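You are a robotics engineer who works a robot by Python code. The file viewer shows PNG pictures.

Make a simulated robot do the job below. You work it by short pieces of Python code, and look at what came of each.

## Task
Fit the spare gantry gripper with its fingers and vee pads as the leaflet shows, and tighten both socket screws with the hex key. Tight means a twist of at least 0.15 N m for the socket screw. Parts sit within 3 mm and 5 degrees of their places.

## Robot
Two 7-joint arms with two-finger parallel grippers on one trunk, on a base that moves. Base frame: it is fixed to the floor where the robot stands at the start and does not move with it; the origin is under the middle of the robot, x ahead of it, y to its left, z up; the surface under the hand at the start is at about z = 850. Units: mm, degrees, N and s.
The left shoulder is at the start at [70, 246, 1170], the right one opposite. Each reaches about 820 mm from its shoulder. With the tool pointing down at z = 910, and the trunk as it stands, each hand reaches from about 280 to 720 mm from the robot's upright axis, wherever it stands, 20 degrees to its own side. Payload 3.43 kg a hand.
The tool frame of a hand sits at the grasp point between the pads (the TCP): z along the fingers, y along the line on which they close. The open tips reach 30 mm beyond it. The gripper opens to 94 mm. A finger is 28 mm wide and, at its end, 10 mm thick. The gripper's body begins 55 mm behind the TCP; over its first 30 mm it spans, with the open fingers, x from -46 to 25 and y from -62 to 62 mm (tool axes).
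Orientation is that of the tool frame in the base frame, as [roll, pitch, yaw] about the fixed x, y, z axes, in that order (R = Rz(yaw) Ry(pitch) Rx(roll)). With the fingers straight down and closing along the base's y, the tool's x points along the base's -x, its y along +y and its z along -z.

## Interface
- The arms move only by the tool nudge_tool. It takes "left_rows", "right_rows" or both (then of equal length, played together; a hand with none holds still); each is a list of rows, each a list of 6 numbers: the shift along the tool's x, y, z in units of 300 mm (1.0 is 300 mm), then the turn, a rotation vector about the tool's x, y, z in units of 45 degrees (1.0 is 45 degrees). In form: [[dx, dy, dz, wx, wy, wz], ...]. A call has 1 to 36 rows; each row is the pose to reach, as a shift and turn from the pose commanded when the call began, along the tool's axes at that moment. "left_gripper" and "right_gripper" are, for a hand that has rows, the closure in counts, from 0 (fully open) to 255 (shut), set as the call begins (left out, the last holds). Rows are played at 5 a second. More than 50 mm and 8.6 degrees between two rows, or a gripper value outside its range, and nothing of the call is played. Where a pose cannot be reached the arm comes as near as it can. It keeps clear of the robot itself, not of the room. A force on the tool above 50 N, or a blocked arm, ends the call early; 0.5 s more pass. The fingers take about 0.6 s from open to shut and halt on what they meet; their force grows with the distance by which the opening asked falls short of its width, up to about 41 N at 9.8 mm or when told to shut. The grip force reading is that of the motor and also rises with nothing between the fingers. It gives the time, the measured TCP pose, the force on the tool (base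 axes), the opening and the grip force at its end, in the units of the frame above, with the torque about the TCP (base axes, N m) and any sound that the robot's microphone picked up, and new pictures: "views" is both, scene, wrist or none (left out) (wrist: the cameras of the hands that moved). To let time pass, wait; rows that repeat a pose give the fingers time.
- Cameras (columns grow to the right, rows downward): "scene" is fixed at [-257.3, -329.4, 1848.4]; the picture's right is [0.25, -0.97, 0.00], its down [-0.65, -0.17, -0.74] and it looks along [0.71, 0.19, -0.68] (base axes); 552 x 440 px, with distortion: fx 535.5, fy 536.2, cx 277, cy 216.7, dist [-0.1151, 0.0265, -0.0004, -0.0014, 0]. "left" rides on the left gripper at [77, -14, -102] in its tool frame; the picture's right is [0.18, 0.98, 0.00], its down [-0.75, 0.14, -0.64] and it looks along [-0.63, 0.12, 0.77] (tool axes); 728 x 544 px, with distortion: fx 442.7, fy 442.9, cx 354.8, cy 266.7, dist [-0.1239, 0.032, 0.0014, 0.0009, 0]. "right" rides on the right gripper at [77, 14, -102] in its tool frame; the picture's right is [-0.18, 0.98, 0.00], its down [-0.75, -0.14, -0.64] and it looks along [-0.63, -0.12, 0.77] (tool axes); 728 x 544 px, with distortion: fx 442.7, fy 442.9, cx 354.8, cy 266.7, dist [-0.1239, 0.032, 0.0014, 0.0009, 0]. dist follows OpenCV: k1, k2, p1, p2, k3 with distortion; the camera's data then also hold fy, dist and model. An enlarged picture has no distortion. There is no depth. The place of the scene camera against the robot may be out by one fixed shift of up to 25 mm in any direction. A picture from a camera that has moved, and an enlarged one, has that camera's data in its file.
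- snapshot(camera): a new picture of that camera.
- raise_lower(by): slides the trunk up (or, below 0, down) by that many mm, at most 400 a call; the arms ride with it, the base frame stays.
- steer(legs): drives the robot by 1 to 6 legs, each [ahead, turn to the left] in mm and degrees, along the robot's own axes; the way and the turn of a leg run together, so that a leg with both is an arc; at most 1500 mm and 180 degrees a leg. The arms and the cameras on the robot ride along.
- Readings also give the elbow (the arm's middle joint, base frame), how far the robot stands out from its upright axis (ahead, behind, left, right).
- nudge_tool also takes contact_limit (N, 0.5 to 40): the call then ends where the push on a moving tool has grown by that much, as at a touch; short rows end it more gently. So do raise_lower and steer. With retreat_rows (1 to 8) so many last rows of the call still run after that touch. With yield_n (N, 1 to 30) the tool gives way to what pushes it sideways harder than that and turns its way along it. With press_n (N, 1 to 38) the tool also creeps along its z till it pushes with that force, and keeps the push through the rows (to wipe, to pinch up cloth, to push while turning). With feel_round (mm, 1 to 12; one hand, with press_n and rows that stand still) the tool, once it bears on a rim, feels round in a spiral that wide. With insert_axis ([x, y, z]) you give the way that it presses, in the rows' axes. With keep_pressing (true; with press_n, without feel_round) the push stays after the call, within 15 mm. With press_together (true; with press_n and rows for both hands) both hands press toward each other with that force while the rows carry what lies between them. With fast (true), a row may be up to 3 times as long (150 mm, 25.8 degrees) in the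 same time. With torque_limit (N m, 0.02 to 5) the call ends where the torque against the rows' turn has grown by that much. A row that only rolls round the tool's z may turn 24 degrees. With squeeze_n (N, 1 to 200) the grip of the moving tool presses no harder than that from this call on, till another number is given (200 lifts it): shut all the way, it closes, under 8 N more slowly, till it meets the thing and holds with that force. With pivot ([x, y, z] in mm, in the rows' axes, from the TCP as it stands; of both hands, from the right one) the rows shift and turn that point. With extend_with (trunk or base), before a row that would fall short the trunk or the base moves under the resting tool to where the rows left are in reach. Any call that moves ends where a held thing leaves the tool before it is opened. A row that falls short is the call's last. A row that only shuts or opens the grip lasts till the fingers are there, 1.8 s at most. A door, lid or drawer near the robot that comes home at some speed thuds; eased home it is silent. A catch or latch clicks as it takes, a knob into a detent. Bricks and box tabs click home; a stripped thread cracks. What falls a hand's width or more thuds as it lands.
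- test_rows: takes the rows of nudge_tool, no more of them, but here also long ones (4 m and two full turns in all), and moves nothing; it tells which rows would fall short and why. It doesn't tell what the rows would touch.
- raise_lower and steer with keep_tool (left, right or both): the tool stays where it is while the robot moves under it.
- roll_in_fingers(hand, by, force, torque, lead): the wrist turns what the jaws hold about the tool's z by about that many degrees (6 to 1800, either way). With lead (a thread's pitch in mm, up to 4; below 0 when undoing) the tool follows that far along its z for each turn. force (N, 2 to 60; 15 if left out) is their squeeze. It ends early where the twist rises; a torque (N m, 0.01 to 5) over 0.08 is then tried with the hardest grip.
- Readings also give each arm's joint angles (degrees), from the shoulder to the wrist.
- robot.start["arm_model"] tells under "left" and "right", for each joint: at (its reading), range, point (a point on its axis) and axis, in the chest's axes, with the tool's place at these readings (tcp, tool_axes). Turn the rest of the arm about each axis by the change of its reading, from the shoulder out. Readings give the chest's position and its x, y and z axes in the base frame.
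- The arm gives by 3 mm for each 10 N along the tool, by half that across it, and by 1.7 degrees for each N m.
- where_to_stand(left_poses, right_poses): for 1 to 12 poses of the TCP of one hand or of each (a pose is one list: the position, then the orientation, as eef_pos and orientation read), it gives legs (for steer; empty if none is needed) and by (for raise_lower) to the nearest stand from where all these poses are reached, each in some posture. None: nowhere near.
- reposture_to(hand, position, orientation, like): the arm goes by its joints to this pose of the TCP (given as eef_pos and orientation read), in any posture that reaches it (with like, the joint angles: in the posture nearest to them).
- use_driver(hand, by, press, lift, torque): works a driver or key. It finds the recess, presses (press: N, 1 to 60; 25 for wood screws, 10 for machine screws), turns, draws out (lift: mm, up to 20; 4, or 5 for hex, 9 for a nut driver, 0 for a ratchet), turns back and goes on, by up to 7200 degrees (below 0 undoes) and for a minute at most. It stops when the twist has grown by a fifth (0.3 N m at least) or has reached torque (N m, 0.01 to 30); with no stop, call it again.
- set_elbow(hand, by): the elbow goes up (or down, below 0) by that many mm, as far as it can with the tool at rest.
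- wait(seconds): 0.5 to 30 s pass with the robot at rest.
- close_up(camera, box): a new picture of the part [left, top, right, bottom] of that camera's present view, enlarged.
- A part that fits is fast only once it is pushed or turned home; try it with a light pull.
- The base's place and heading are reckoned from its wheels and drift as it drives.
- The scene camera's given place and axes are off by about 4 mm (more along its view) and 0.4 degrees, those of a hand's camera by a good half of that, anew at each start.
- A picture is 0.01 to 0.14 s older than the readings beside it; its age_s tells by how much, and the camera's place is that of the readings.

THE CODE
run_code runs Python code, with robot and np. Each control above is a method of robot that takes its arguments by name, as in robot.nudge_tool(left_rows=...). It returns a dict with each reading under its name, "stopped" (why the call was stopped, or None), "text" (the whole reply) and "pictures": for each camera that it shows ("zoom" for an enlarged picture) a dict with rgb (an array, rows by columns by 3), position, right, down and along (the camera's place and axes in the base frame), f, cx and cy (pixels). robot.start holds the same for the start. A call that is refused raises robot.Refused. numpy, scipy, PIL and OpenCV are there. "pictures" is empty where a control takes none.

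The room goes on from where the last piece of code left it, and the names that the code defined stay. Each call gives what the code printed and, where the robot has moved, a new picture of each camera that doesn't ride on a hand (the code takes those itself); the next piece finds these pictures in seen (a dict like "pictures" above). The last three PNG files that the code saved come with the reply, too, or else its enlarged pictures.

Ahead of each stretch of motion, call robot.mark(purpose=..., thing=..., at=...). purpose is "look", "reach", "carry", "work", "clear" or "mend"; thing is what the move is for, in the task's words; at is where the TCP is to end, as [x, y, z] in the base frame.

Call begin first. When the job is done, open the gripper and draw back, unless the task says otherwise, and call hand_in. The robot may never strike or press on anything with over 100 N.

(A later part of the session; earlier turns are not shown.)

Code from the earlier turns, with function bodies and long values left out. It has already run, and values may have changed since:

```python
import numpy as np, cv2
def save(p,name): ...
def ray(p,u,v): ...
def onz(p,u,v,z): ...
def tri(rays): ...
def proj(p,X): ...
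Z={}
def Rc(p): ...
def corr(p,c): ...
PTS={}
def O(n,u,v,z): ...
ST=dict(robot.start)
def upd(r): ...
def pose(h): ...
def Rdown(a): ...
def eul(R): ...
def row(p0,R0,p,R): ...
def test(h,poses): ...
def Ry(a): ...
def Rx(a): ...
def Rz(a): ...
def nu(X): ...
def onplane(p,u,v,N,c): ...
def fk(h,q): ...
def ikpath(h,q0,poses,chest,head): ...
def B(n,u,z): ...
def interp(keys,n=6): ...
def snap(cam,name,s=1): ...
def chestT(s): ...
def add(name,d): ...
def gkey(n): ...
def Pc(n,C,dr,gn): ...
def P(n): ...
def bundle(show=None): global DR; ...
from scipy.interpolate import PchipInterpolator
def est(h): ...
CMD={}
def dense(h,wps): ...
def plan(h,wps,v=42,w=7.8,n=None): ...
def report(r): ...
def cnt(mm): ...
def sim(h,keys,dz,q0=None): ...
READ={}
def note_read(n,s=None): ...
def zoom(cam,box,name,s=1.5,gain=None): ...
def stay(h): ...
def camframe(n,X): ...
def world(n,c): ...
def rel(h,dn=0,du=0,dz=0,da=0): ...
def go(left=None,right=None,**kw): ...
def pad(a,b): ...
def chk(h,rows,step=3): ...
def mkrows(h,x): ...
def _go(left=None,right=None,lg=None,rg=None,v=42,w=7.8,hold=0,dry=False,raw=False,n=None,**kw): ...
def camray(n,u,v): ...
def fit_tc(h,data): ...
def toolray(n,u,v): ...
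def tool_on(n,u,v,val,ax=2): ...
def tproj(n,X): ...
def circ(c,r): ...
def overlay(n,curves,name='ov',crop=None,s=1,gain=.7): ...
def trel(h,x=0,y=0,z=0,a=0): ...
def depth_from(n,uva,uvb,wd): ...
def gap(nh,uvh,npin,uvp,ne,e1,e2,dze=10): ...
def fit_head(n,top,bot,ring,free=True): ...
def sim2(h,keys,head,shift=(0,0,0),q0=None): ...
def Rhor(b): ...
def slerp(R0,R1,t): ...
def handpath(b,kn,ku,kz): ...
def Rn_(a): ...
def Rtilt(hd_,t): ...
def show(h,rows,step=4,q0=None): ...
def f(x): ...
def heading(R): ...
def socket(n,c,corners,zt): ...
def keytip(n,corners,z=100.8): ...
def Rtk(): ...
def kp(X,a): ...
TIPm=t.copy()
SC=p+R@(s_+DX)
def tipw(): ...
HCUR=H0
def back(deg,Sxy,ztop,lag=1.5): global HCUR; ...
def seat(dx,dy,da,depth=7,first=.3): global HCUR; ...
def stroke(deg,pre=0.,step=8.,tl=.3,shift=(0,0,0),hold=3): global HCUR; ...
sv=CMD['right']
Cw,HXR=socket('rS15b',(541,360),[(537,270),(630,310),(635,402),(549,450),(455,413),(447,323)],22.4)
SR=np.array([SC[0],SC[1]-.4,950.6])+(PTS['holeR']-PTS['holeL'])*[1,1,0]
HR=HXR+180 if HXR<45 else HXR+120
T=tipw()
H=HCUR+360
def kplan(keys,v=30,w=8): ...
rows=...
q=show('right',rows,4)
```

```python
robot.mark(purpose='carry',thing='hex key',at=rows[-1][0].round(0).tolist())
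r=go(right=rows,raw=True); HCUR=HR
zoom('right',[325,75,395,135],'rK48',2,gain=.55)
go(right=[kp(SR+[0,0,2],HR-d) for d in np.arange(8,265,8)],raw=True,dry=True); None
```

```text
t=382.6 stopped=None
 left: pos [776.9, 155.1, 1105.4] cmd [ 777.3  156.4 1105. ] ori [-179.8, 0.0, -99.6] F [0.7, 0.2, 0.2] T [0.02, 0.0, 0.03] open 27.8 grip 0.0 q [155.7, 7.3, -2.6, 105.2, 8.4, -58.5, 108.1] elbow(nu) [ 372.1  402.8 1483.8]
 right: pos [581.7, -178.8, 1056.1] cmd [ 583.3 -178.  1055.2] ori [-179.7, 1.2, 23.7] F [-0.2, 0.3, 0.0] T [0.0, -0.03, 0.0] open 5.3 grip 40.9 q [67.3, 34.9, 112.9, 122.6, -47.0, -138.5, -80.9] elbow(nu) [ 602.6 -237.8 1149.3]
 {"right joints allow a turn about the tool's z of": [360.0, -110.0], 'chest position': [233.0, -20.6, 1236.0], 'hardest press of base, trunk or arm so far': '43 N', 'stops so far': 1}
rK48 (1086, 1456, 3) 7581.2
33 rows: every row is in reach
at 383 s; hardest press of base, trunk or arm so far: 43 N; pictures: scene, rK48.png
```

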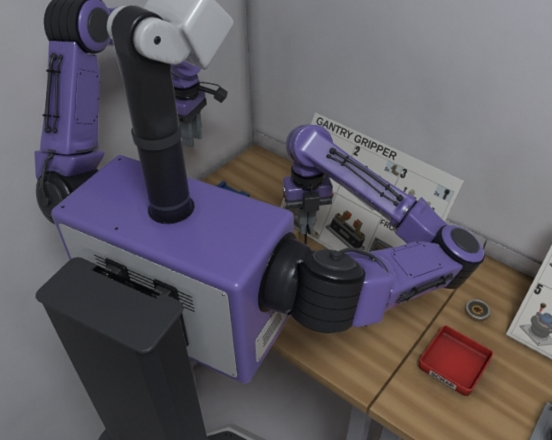

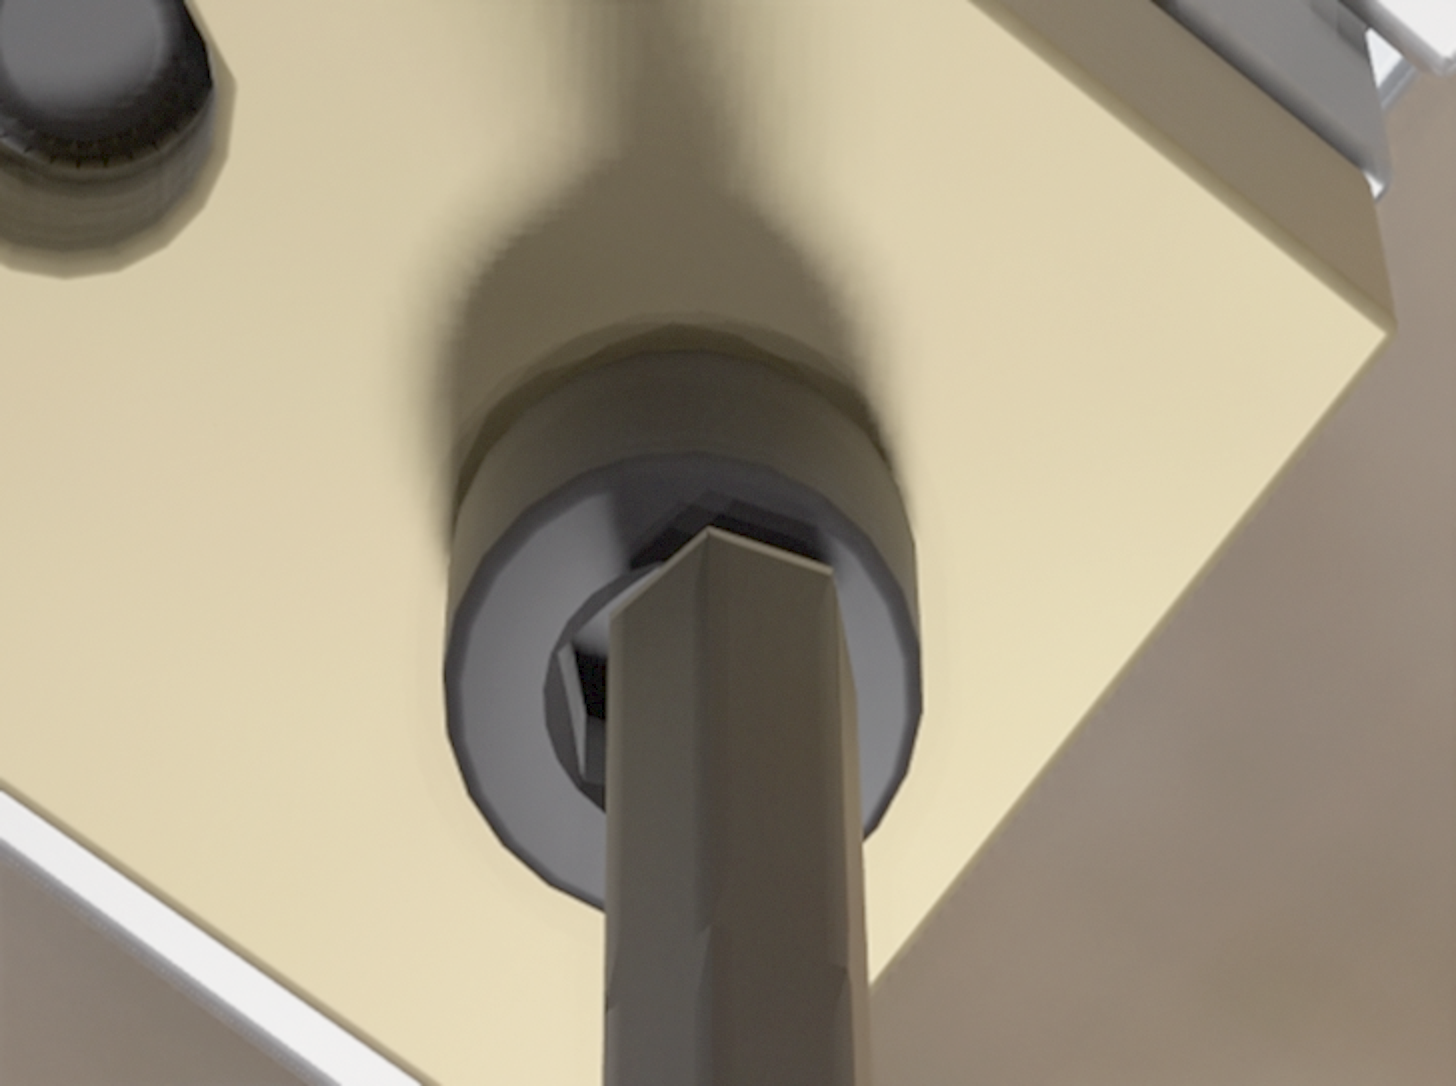

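```python
t=keytip('rK48',[(709,527),(611,613),(833,571)],102); print(depth_from('rK48',(444,690),(922,690),13))
_=socket('rK48',(683,697),[(560,650),(584,778)],105.8)
s_=tool_on('rK48',683,697,105.8); e=s_-t-[3.8*t[0]/83,0,0]; print(e.round(2))
T=tipw()+CMD['right'][1]@np.array([e[0],e[1],0])+[0,0,-2.5]
r=go(right=[kp((T+tipw())/2,HCUR),kp(T,HCUR)],raw=True)
zoom('right',[325,75,395,135],'rK49',2,gain=.55)
```

```text
tip [  3.11   0.52 102.  ] [[6.58, 0.5, 102.0], [4.84, -2.46, 102.0], [4.84, 3.51, 102.0]]
(106.0767217692074, array([  0.98,  -1.22, 106.08]))
socket tool [  0.89  -1.24 105.8 ] world [ 580.62 -177.82  949.37] corners [[83.1, 3.5], [143.9, 3.6]] hex 23.5 key 23.3
[-2.37 -1.76  3.8 ]
t=383.4 stopped=None
 left: pos [776.9, 155.3, 1105.3] cmd [ 777.3  156.4 1105. ] ori [-179.8, 0.0, -99.6] F [0.6, 0.0, 0.0] T [0.01, -0.05, 0.03] open 27.8 grip 0.1 q [155.7, 7.2, -2.6, 105.2, 8.4, -58.5, 108.1] elbow(nu) [ 372.1  402.8 1483.8]
 right: pos [579.0, -177.0, 1052.8] cmd [ 580.4 -177.4 1052.7] ori [-179.7, 1.2, 23.7] F [-0.7, -0.3, -0.9] T [0.02, 0.01, 0.03] open 5.3 grip 40.8 q [66.9, 35.0, 112.7, 123.2, -47.5, -138.2, -80.7] elbow(nu) [ 603.5 -236.9 1147.6]
 {"right joints allow a turn about the tool's z of": [360.0, -110.0], 'chest position': [233.1, -20.4, 1236.0], 'hardest press of base, trunk or arm so far': '43 N', 'stops so far': 1}
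rK49 (1086, 1456, 3) 7581.2
at 383 s; hardest press of base, trunk or arm so far: 43 N; pictures: scene, rK49.png
```

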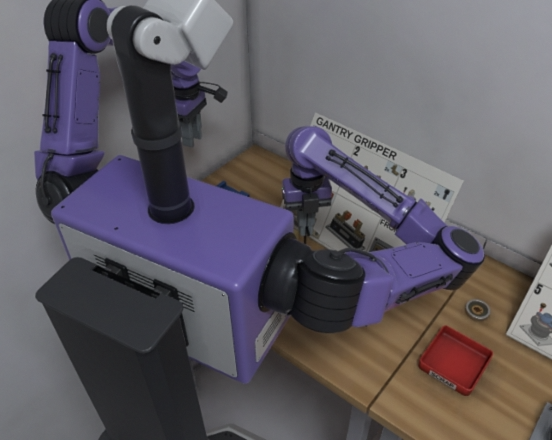

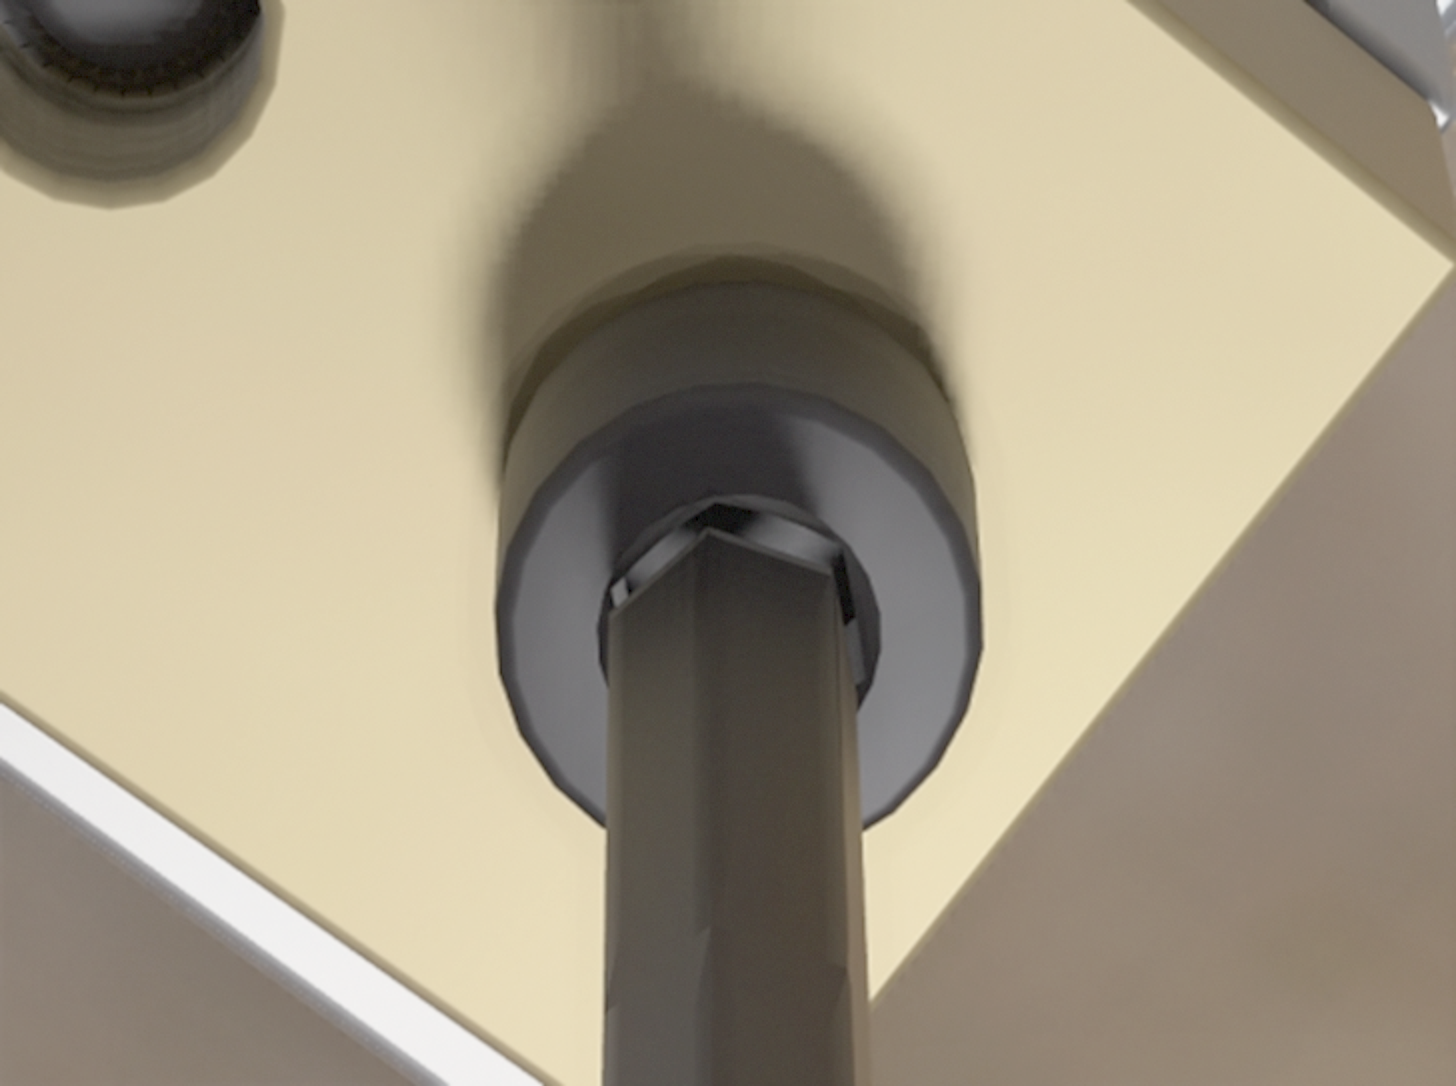

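```python
print(HCUR, CMD['right'], tipw())
zoom('right',[325,75,395,135],'rK50',2,gain=.55)
```

```text
203.26844013262115 (array([ 580.39550983, -177.35772336, 1052.72355235]), array([[ 0.91823547,  0.39503954, -0.02806045],
       [ 0.39485521, -0.91866412, -0.01206642],
       [-0.03054485,  0.        , -0.9995334 ]])) [ 580.53527618 -177.38070086  950.67229031]
rK50 (1086, 1456, 3) 7581.2
at 383 s; hardest press of base, trunk or arm so far: 43 N; pictures: rK50.png
```

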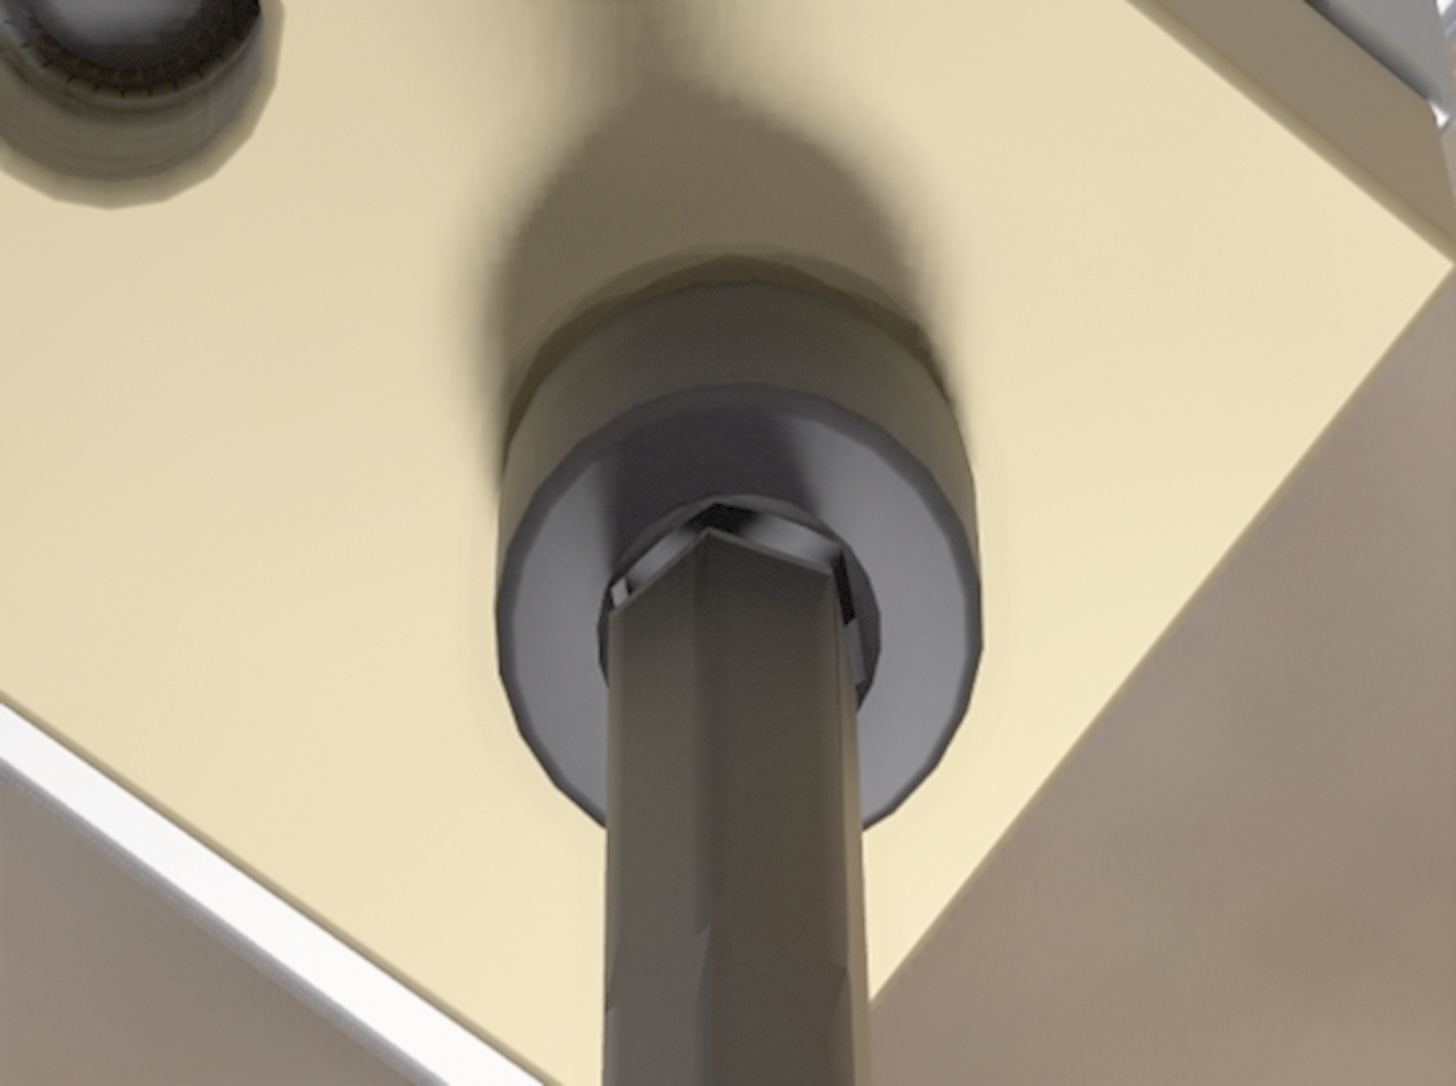

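```python
T0=tipw().copy()
robot.mark(purpose='work',thing='right socket screw (set hex key in)',at=(CMD['right'][0]+[0,0,-6]).round().tolist())
r=seat(0.15,0.1,0,depth=7,first=0)
print(tipw())
zoom('right',[325,75,395,135],'rK51',2,gain=.55)
```

```text
t=385.9 stopped=stopped in row 9 (right hand): the force on the tool changed by as much as was asked; the commanded pose now lies on the row's line, as far along as the tool got
 left: pos [776.8, 155.4, 1105.3] cmd [ 777.3  156.4 1105. ] ori [-179.8, 0.0, -99.6] F [0.2, -0.4, 0.1] T [0.02, 0.02, 0.0] open 27.8 grip 0.1 q [155.7, 7.2, -2.6, 105.2, 8.4, -58.5, 108.1] elbow(nu) [ 372.1  402.8 1483.8]
 right: pos [579.9, -178.4, 1046.0] cmd [ 579.9 -178.4 1046. ] ori [-179.8, 1.4, 23.6] F [-0.7, 0.0, 0.5] T [0.0, 0.03, -0.02] open 5.3 grip 41.1 q [66.0, 35.0, 112.6, 123.1, -48.8, -137.9, -81.4] elbow(nu) [ 596.9 -239.6 1146.6]
 {"right joints allow a turn about the tool's z of": [360.0, -110.0], 'chest position': [232.9, -20.4, 1236.0], 'hardest press of base, trunk or arm so far': '43 N', 'stops so far': 1, 'stopped in row 9 (right hand)': "the force on the tool changed by as much as was asked; the commanded pose now lies on the row's line, as far along as the tool got"}
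sank 6.7
[ 580.71251546 -177.41333899  943.94873796]
rK51 (1086, 1456, 3) 7581.2
at 386 s; hardest press of base, trunk or arm so far: 43 N; pictures: scene, rK51.png
```

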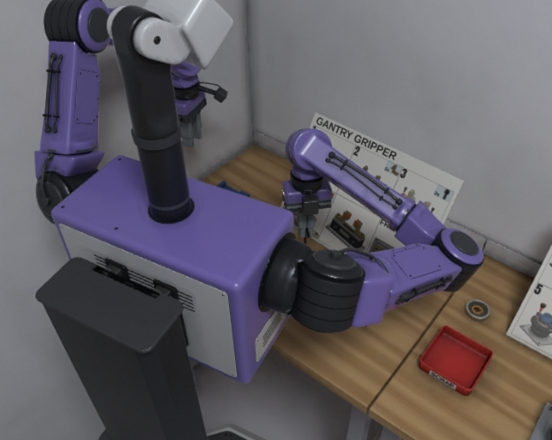

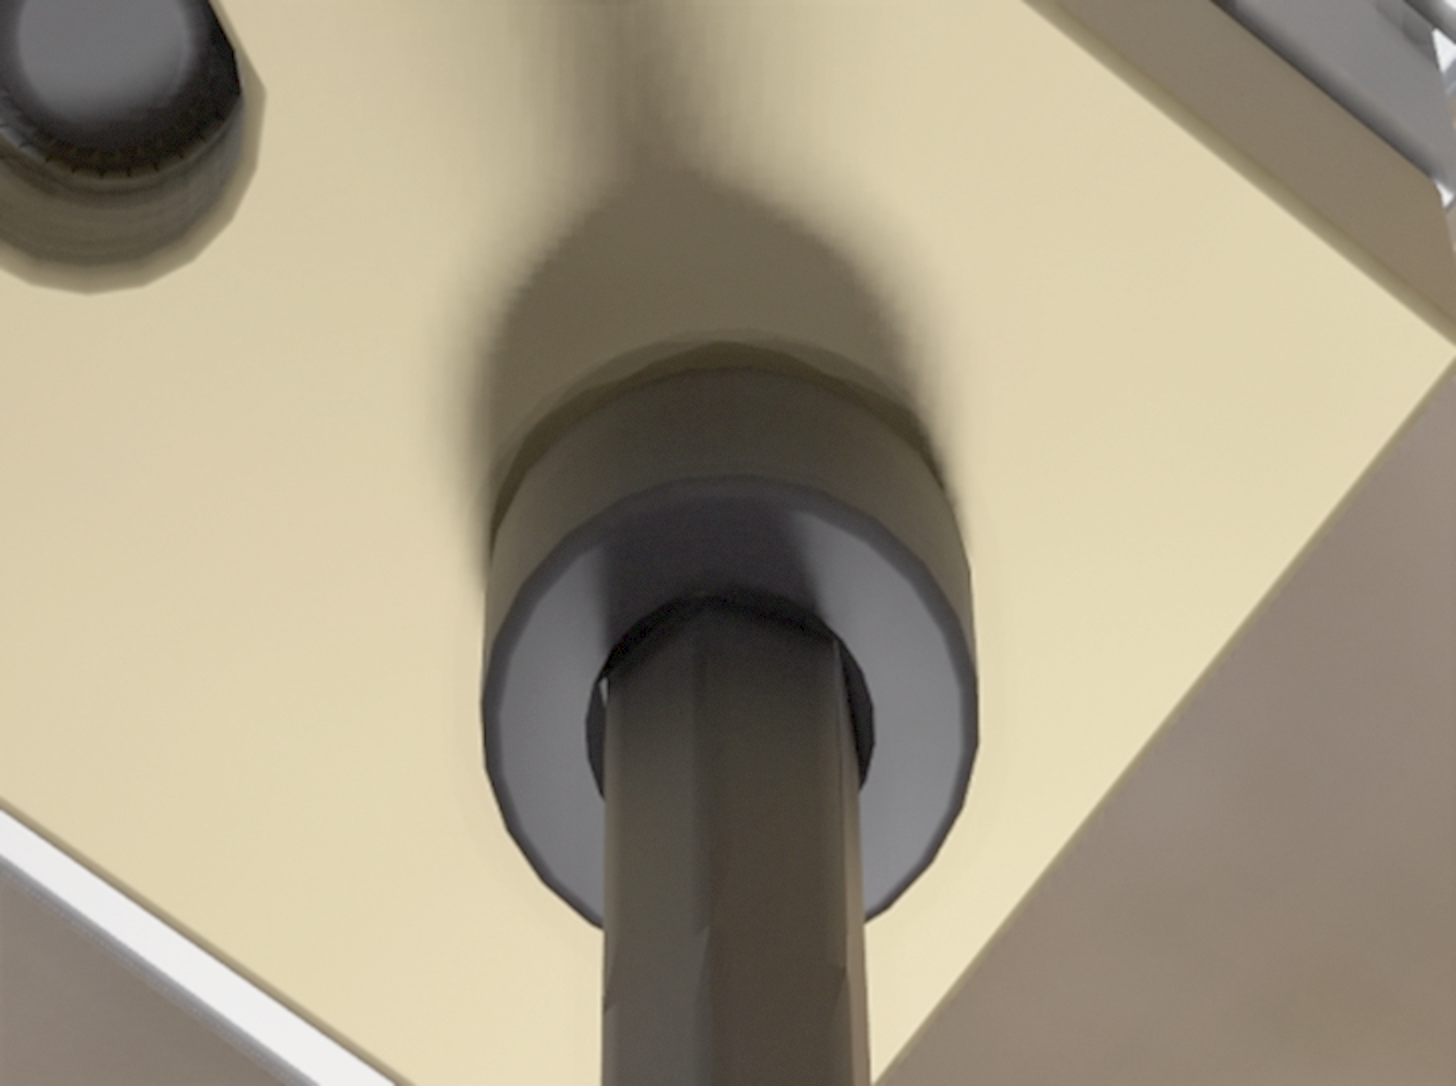

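```python
Sxy=tipw()[:2].copy()
robot.mark(purpose='work',thing='right socket screw (turn with hex key)',at=CMD['right'][0].round().tolist())
r=stroke(240,shift=(0,0,0.3))
print(tipw())
zoom('right',[325,75,395,135],'rK52',2,gain=.55)
```

```text
t=392.6 stopped=None
 left: pos [777.2, 155.3, 1105.2] cmd [ 777.3  156.4 1105. ] ori [-179.8, 0.0, -99.6] F [-0.3, 0.0, -0.9] T [0.03, 0.01, -0.01] open 27.8 grip 0.0 q [155.6, 7.4, -2.6, 105.2, 8.2, -58.5, 108.3] elbow(nu) [ 372.   401.  1486.5]
 right: pos [580.2, -177.5, 1046.5] cmd [ 580.8 -177.5 1045.5] ori [179.5, 1.8, 144.0] F [1.9, -0.7, 0.0] T [-0.06, -0.13, 0.01] open 5.3 grip 41.0 q [103.9, 38.3, 77.0, 125.1, -56.1, -96.4, 137.8] elbow(nu) [ 605.3 -251.2 1290. ]
 {'left_mean force': [-0.21, -0.29, 0.15], 'right_mean force': [1.21, -0.92, 0.27], "right joints allow a turn about the tool's z of": [120.0, -350.0], 'chest position': [233.4, -20.5, 1236.2], 'hardest press of base, trunk or arm so far': '43 N', 'stops so far': 1}
heading -36.7
[ 580.71251546 -177.41333899  943.41540463]
rK52 (1086, 1456, 3) 7581.2
at 393 s; hardest press of base, trunk or arm so far: 43 N; pictures: scene, rK52.png
```

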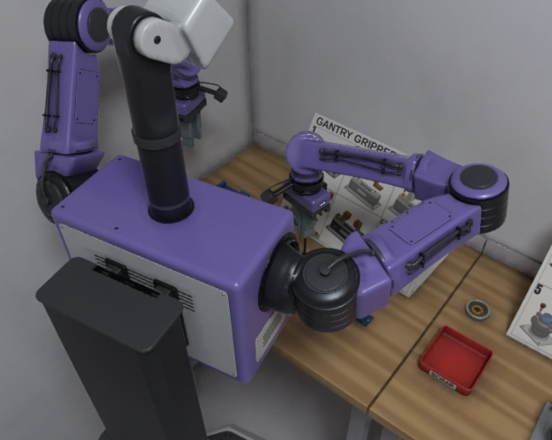

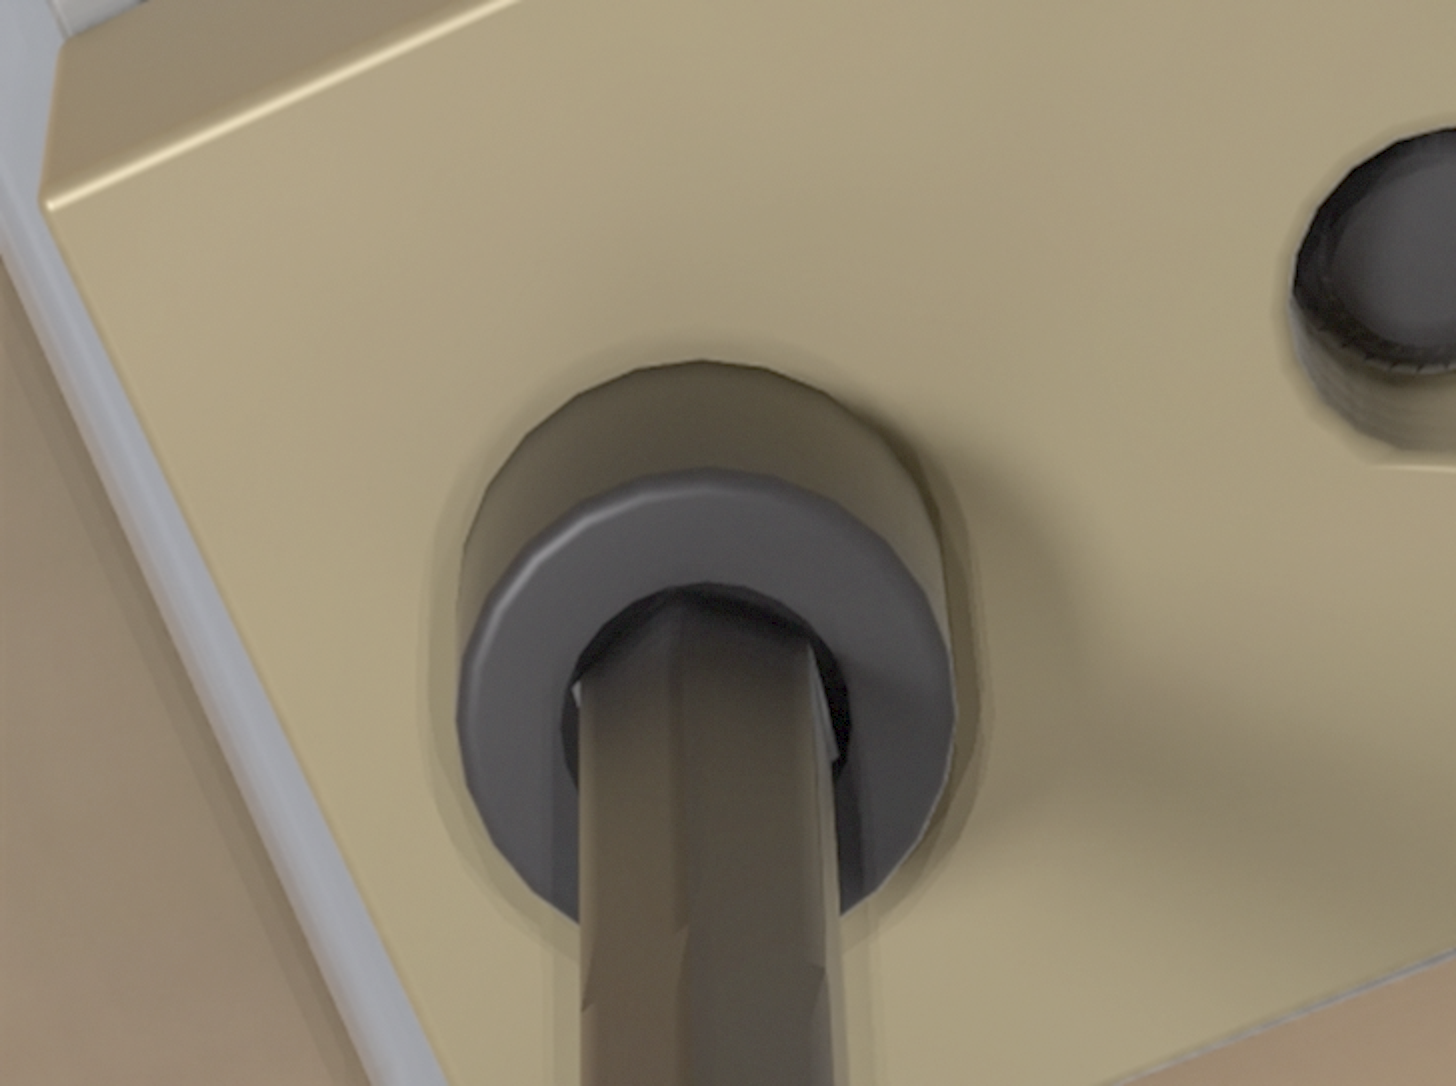

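```python
robot.mark(purpose='work',thing='right socket screw (reset hex key for next stroke)',at=(CMD['right'][0]+[0,0,7]).round().tolist())
zt=tipw()[2]+4.5
r=back(240,Sxy,zt,lag=4)
print(tipw(),HCUR)
zoom('right',[325,75,395,135],'rK53',2,gain=.55)
```

```text
t=396.3 stopped=None
 left: pos [776.9, 155.5, 1105.3] cmd [ 777.3  156.4 1105. ] ori [-179.8, 0.0, -99.6] F [1.1, -0.1, 0.4] T [-0.03, 0.01, 0.0] open 27.8 grip 0.1 q [155.4, 7.3, -2.6, 105.3, 8.3, -58.2, 108.1] elbow(nu) [ 371.   403.6 1487.7]
 right: pos [579.0, -177.0, 1054.9] cmd [ 580.6 -177.4 1052. ] ori [-179.7, 1.2, 27.6] F [1.3, -1.0, -0.6] T [0.03, -0.02, -0.02] open 5.3 grip 40.6 q [65.6, 34.6, 113.9, 123.2, -47.0, -140.2, -83.5] elbow(nu) [ 597.8 -235.  1144.8]
 {"right joints allow a turn about the tool's z of": [360.0, -100.0], 'chest position': [232.6, -21.0, 1239.9], 'hardest press of base, trunk or arm so far': '43 N', 'stops so far': 1}
[ 580.71251546 -177.41333899  949.91540463] 207.26844013262115
rK53 (1086, 1456, 3) 7581.2
at 396 s; hardest press of base, trunk or arm so far: 43 N; pictures: scene, rK53.png
```

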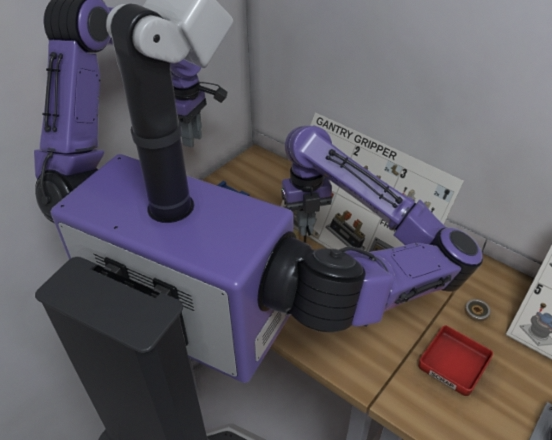

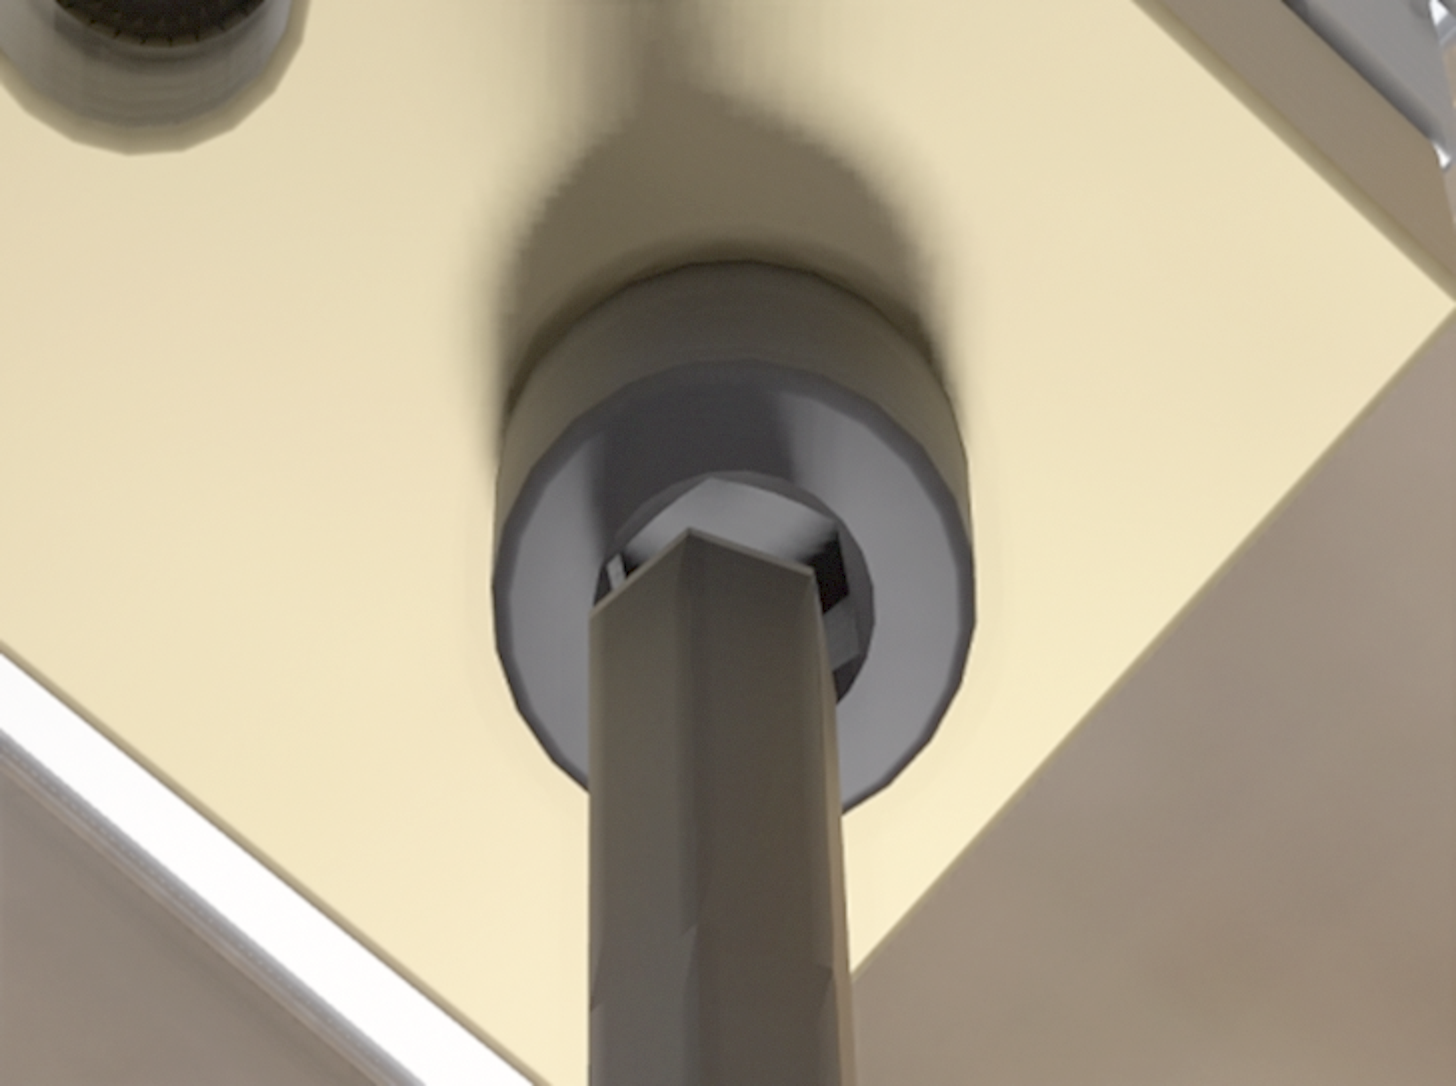

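```python
z=zoom('right',[325,75,395,135],'rK54',2,gain=.55)
print(ST['right_eef_pos'] if 'right_eef_pos' in ST else pose('right')[0], z['position'], Z['rK53']['position'])
```

```text
rK54 (1086, 1456, 3) 7581.2
[579.0, -177.0, 1054.9] [ 657.2 -154.4 1153.5] [ 657.2 -154.4 1153.5]
at 396 s; hardest press of base, trunk or arm so far: 43 N; pictures: rK54.png
```

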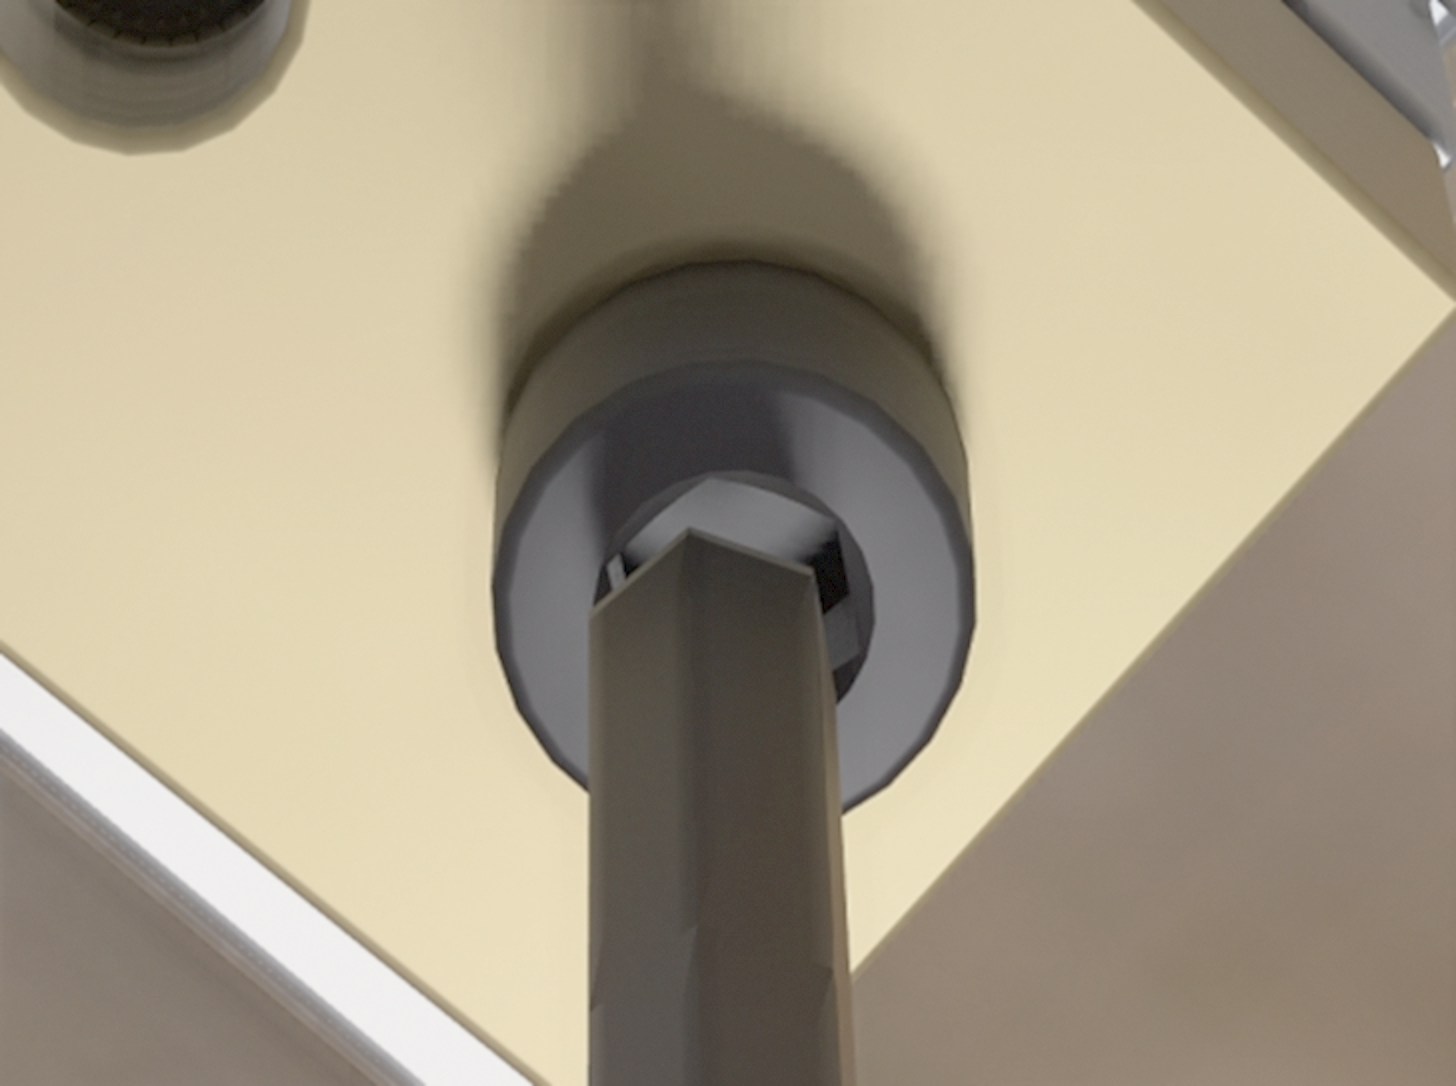

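```python
T=tipw()+CMD['right'][1]@np.array([0,0.4,0])
r=go(right=[kp(T+[0,0,-0.3],HCUR),kp(T+[0,0,-0.5],HCUR),kp(T+[0,0,-0.5],HCUR)],raw=True,contact_limit=4)
z=zoom('right',[325,75,395,135],'rK55',2,gain=.55)
print(tipw(), z['position'], Z['rK50']['position'])
```

```text
t=397.1 stopped=None
 left: pos [777.0, 155.3, 1105.3] cmd [ 777.3  156.4 1105. ] ori [-179.8, 0.0, -99.6] F [-0.9, -0.2, 0.0] T [0.0, 0.02, 0.02] open 27.8 grip 0.1 q [155.4, 7.3, -2.6, 105.3, 8.3, -58.2, 108.1] elbow(nu) [ 371.   403.6 1487.7]
 right: pos [579.3, -179.0, 1052.6] cmd [ 580.8 -177.8 1051.5] ori [-179.7, 1.2, 27.5] F [0.8, -0.2, -0.1] T [-0.01, 0.01, -0.04] open 5.3 grip 41.2 q [65.2, 34.8, 114.0, 123.4, -47.3, -140.1, -83.6] elbow(nu) [ 598.8 -238.8 1145.2]
 {"right joints allow a turn about the tool's z of": [360.0, -100.0], 'chest position': [232.6, -21.2, 1239.9], 'hardest press of base, trunk or arm so far': '43 N', 'stops so far': 1}
rK55 (1086, 1456, 3) 7581.2
[ 580.89577946 -177.76888688  949.41540463] [ 657.2 -156.7 1153.9] [ 658.7 -160.1 1151. ]
at 397 s; hardest press of base, trunk or arm so far: 43 N; pictures: scene, rK55.png
```

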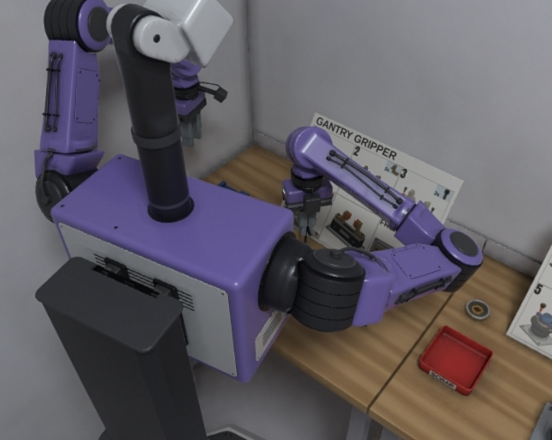

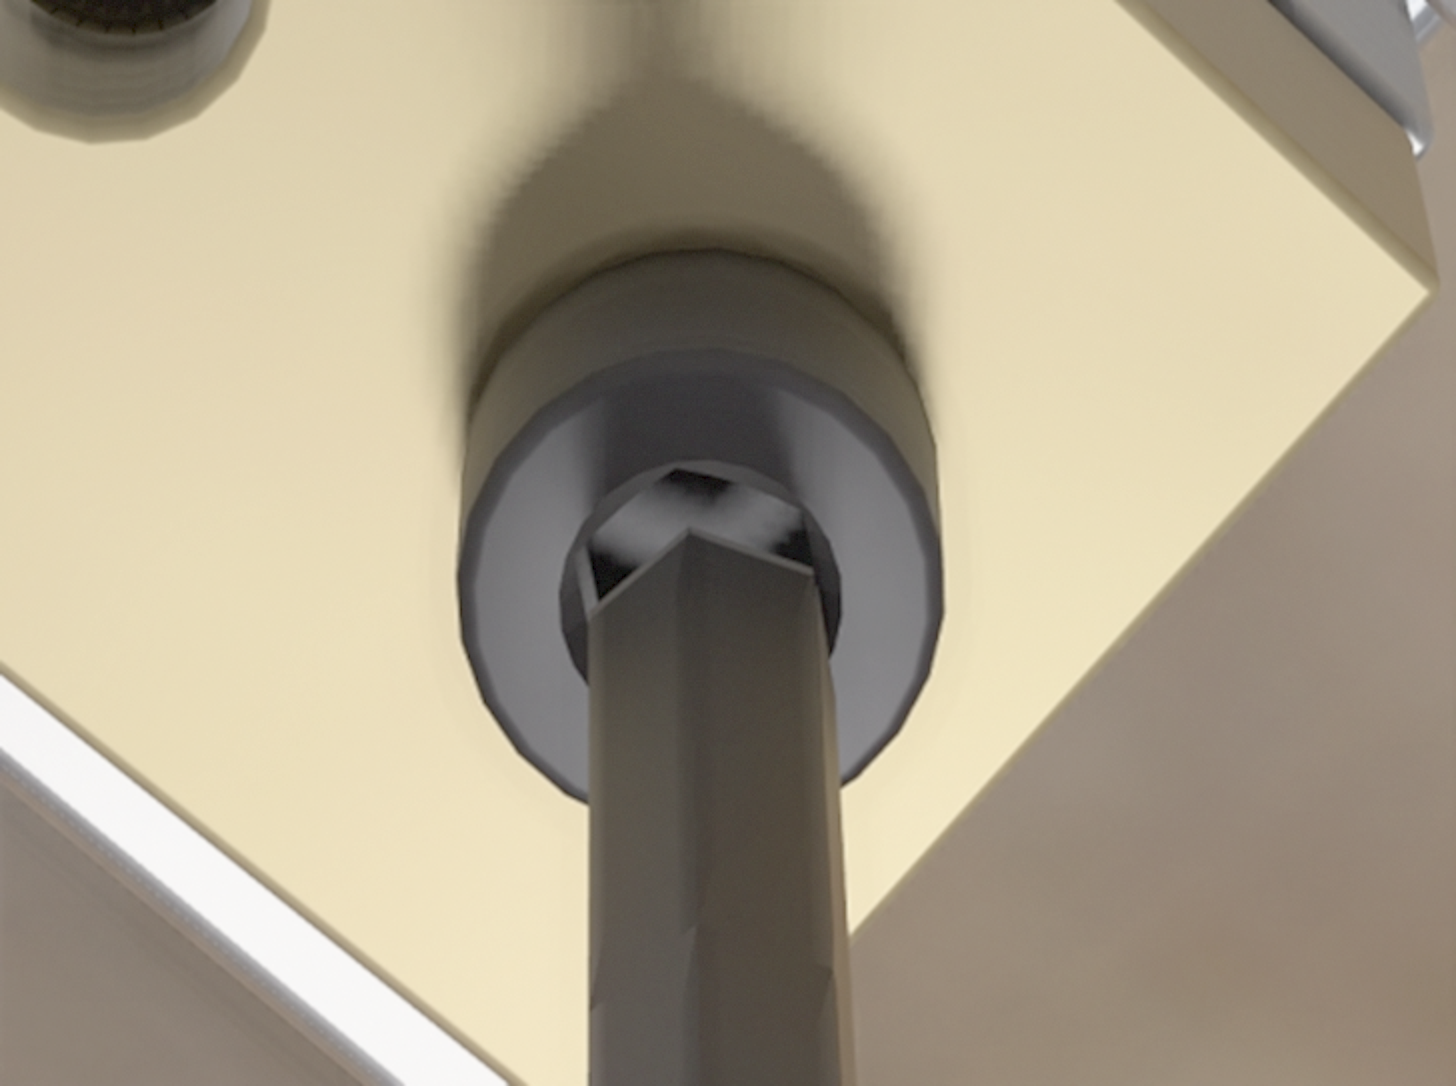

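```python
def headfit(name,c0,r0=243):
    g=Z[name]['rgb'].astype(float).sum(2); from scipy.ndimage import gaussian_filter, map_coordinates
    g=gaussian_filter(g,1.5); pts=[]
    for a in np.radians(np.r_[np.arange(0,58,2),np.arange(126,182,2)]):
        rr=np.arange(r0-25,r0+25,.25); x=c0[0]+rr*np.cos(a); y=c0[1]+rr*np.sin(a)*.935
        v=map_coordinates(g,[y,x],order=1); i=np.argmax(np.gradient(v)); pts.append((x[i],y[i]))
    pts=np.array(pts); from scipy.optimize import least_squares
    s=least_squares(lambda p:np.hypot(pts[:,0]-p[0],(pts[:,1]-p[1])/.935)-p[2],[c0[0],c0[1],r0],loss='soft_l1')
    return s.x.round(1),np.abs(s.fun).mean().round(2)
for n,c in [('rK50',(739,625)),('rK51',(730,720)),('rK54',(734,600)),('rK55',(701,590))]: print(n,headfit(n,c))
```

```text
rK50 (array([738.1, 635.9, 242.6]), np.float64(0.92))
rK51 (array([729.3, 728.9, 247.9]), np.float64(0.81))
rK54 (array([733. , 611.8, 240.6]), np.float64(0.92))
rK55 (array([700. , 602.5, 242.2]), np.float64(0.94))
at 397 s; hardest press of base, trunk or arm so far: 43 N; pictures: none, as the robot has not moved
```

```python
r=seat(0.9,-0.25,0,depth=7,first=0)
print(tipw())
z=zoom('right',[325,75,395,135],'rK56',2,gain=.55); print(headfit('rK56',(717,720)))
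```

```text
t=399.2 stopped=None
 left: pos [776.0, 155.4, 1104.7] cmd [ 777.3  156.4 1105. ] ori [-179.8, 0.1, -99.6] F [-0.3, 0.2, -1.1] T [0.01, 0.0, -0.01] open 27.8 grip 0.2 q [155.4, 7.3, -2.6, 105.3, 8.3, -58.2, 108.1] elbow(nu) [ 371.   403.6 1487.7]
 right: pos [580.5, -177.6, 1046.6] cmd [ 581.4 -177.1 1044.4] ori [-179.9, 1.6, 27.4] F [-2.8, -1.0, 1.4] T [-0.14, 0.23, -0.01] open 5.3 grip 41.0 q [64.6, 34.3, 113.4, 122.6, -48.4, -140.0, -84.0] elbow(nu) [ 599.4 -235.7 1139.7]
 {"right joints allow a turn about the tool's z of": [360.0, -100.0], 'chest position': [232.1, -21.4, 1239.9], 'hardest press of base, trunk or arm so far': '43 N', 'stops so far': 1}
sank 7.0
[ 581.58084895 -177.13451783  942.38791427]
rK56 (1086, 1456, 3) 7581.2
(array([712.1, 729.2, 247.9]), np.float64(0.83))
at 399 s; hardest press of base, trunk or arm so far: 43 N; pictures: scene, rK56.png
```

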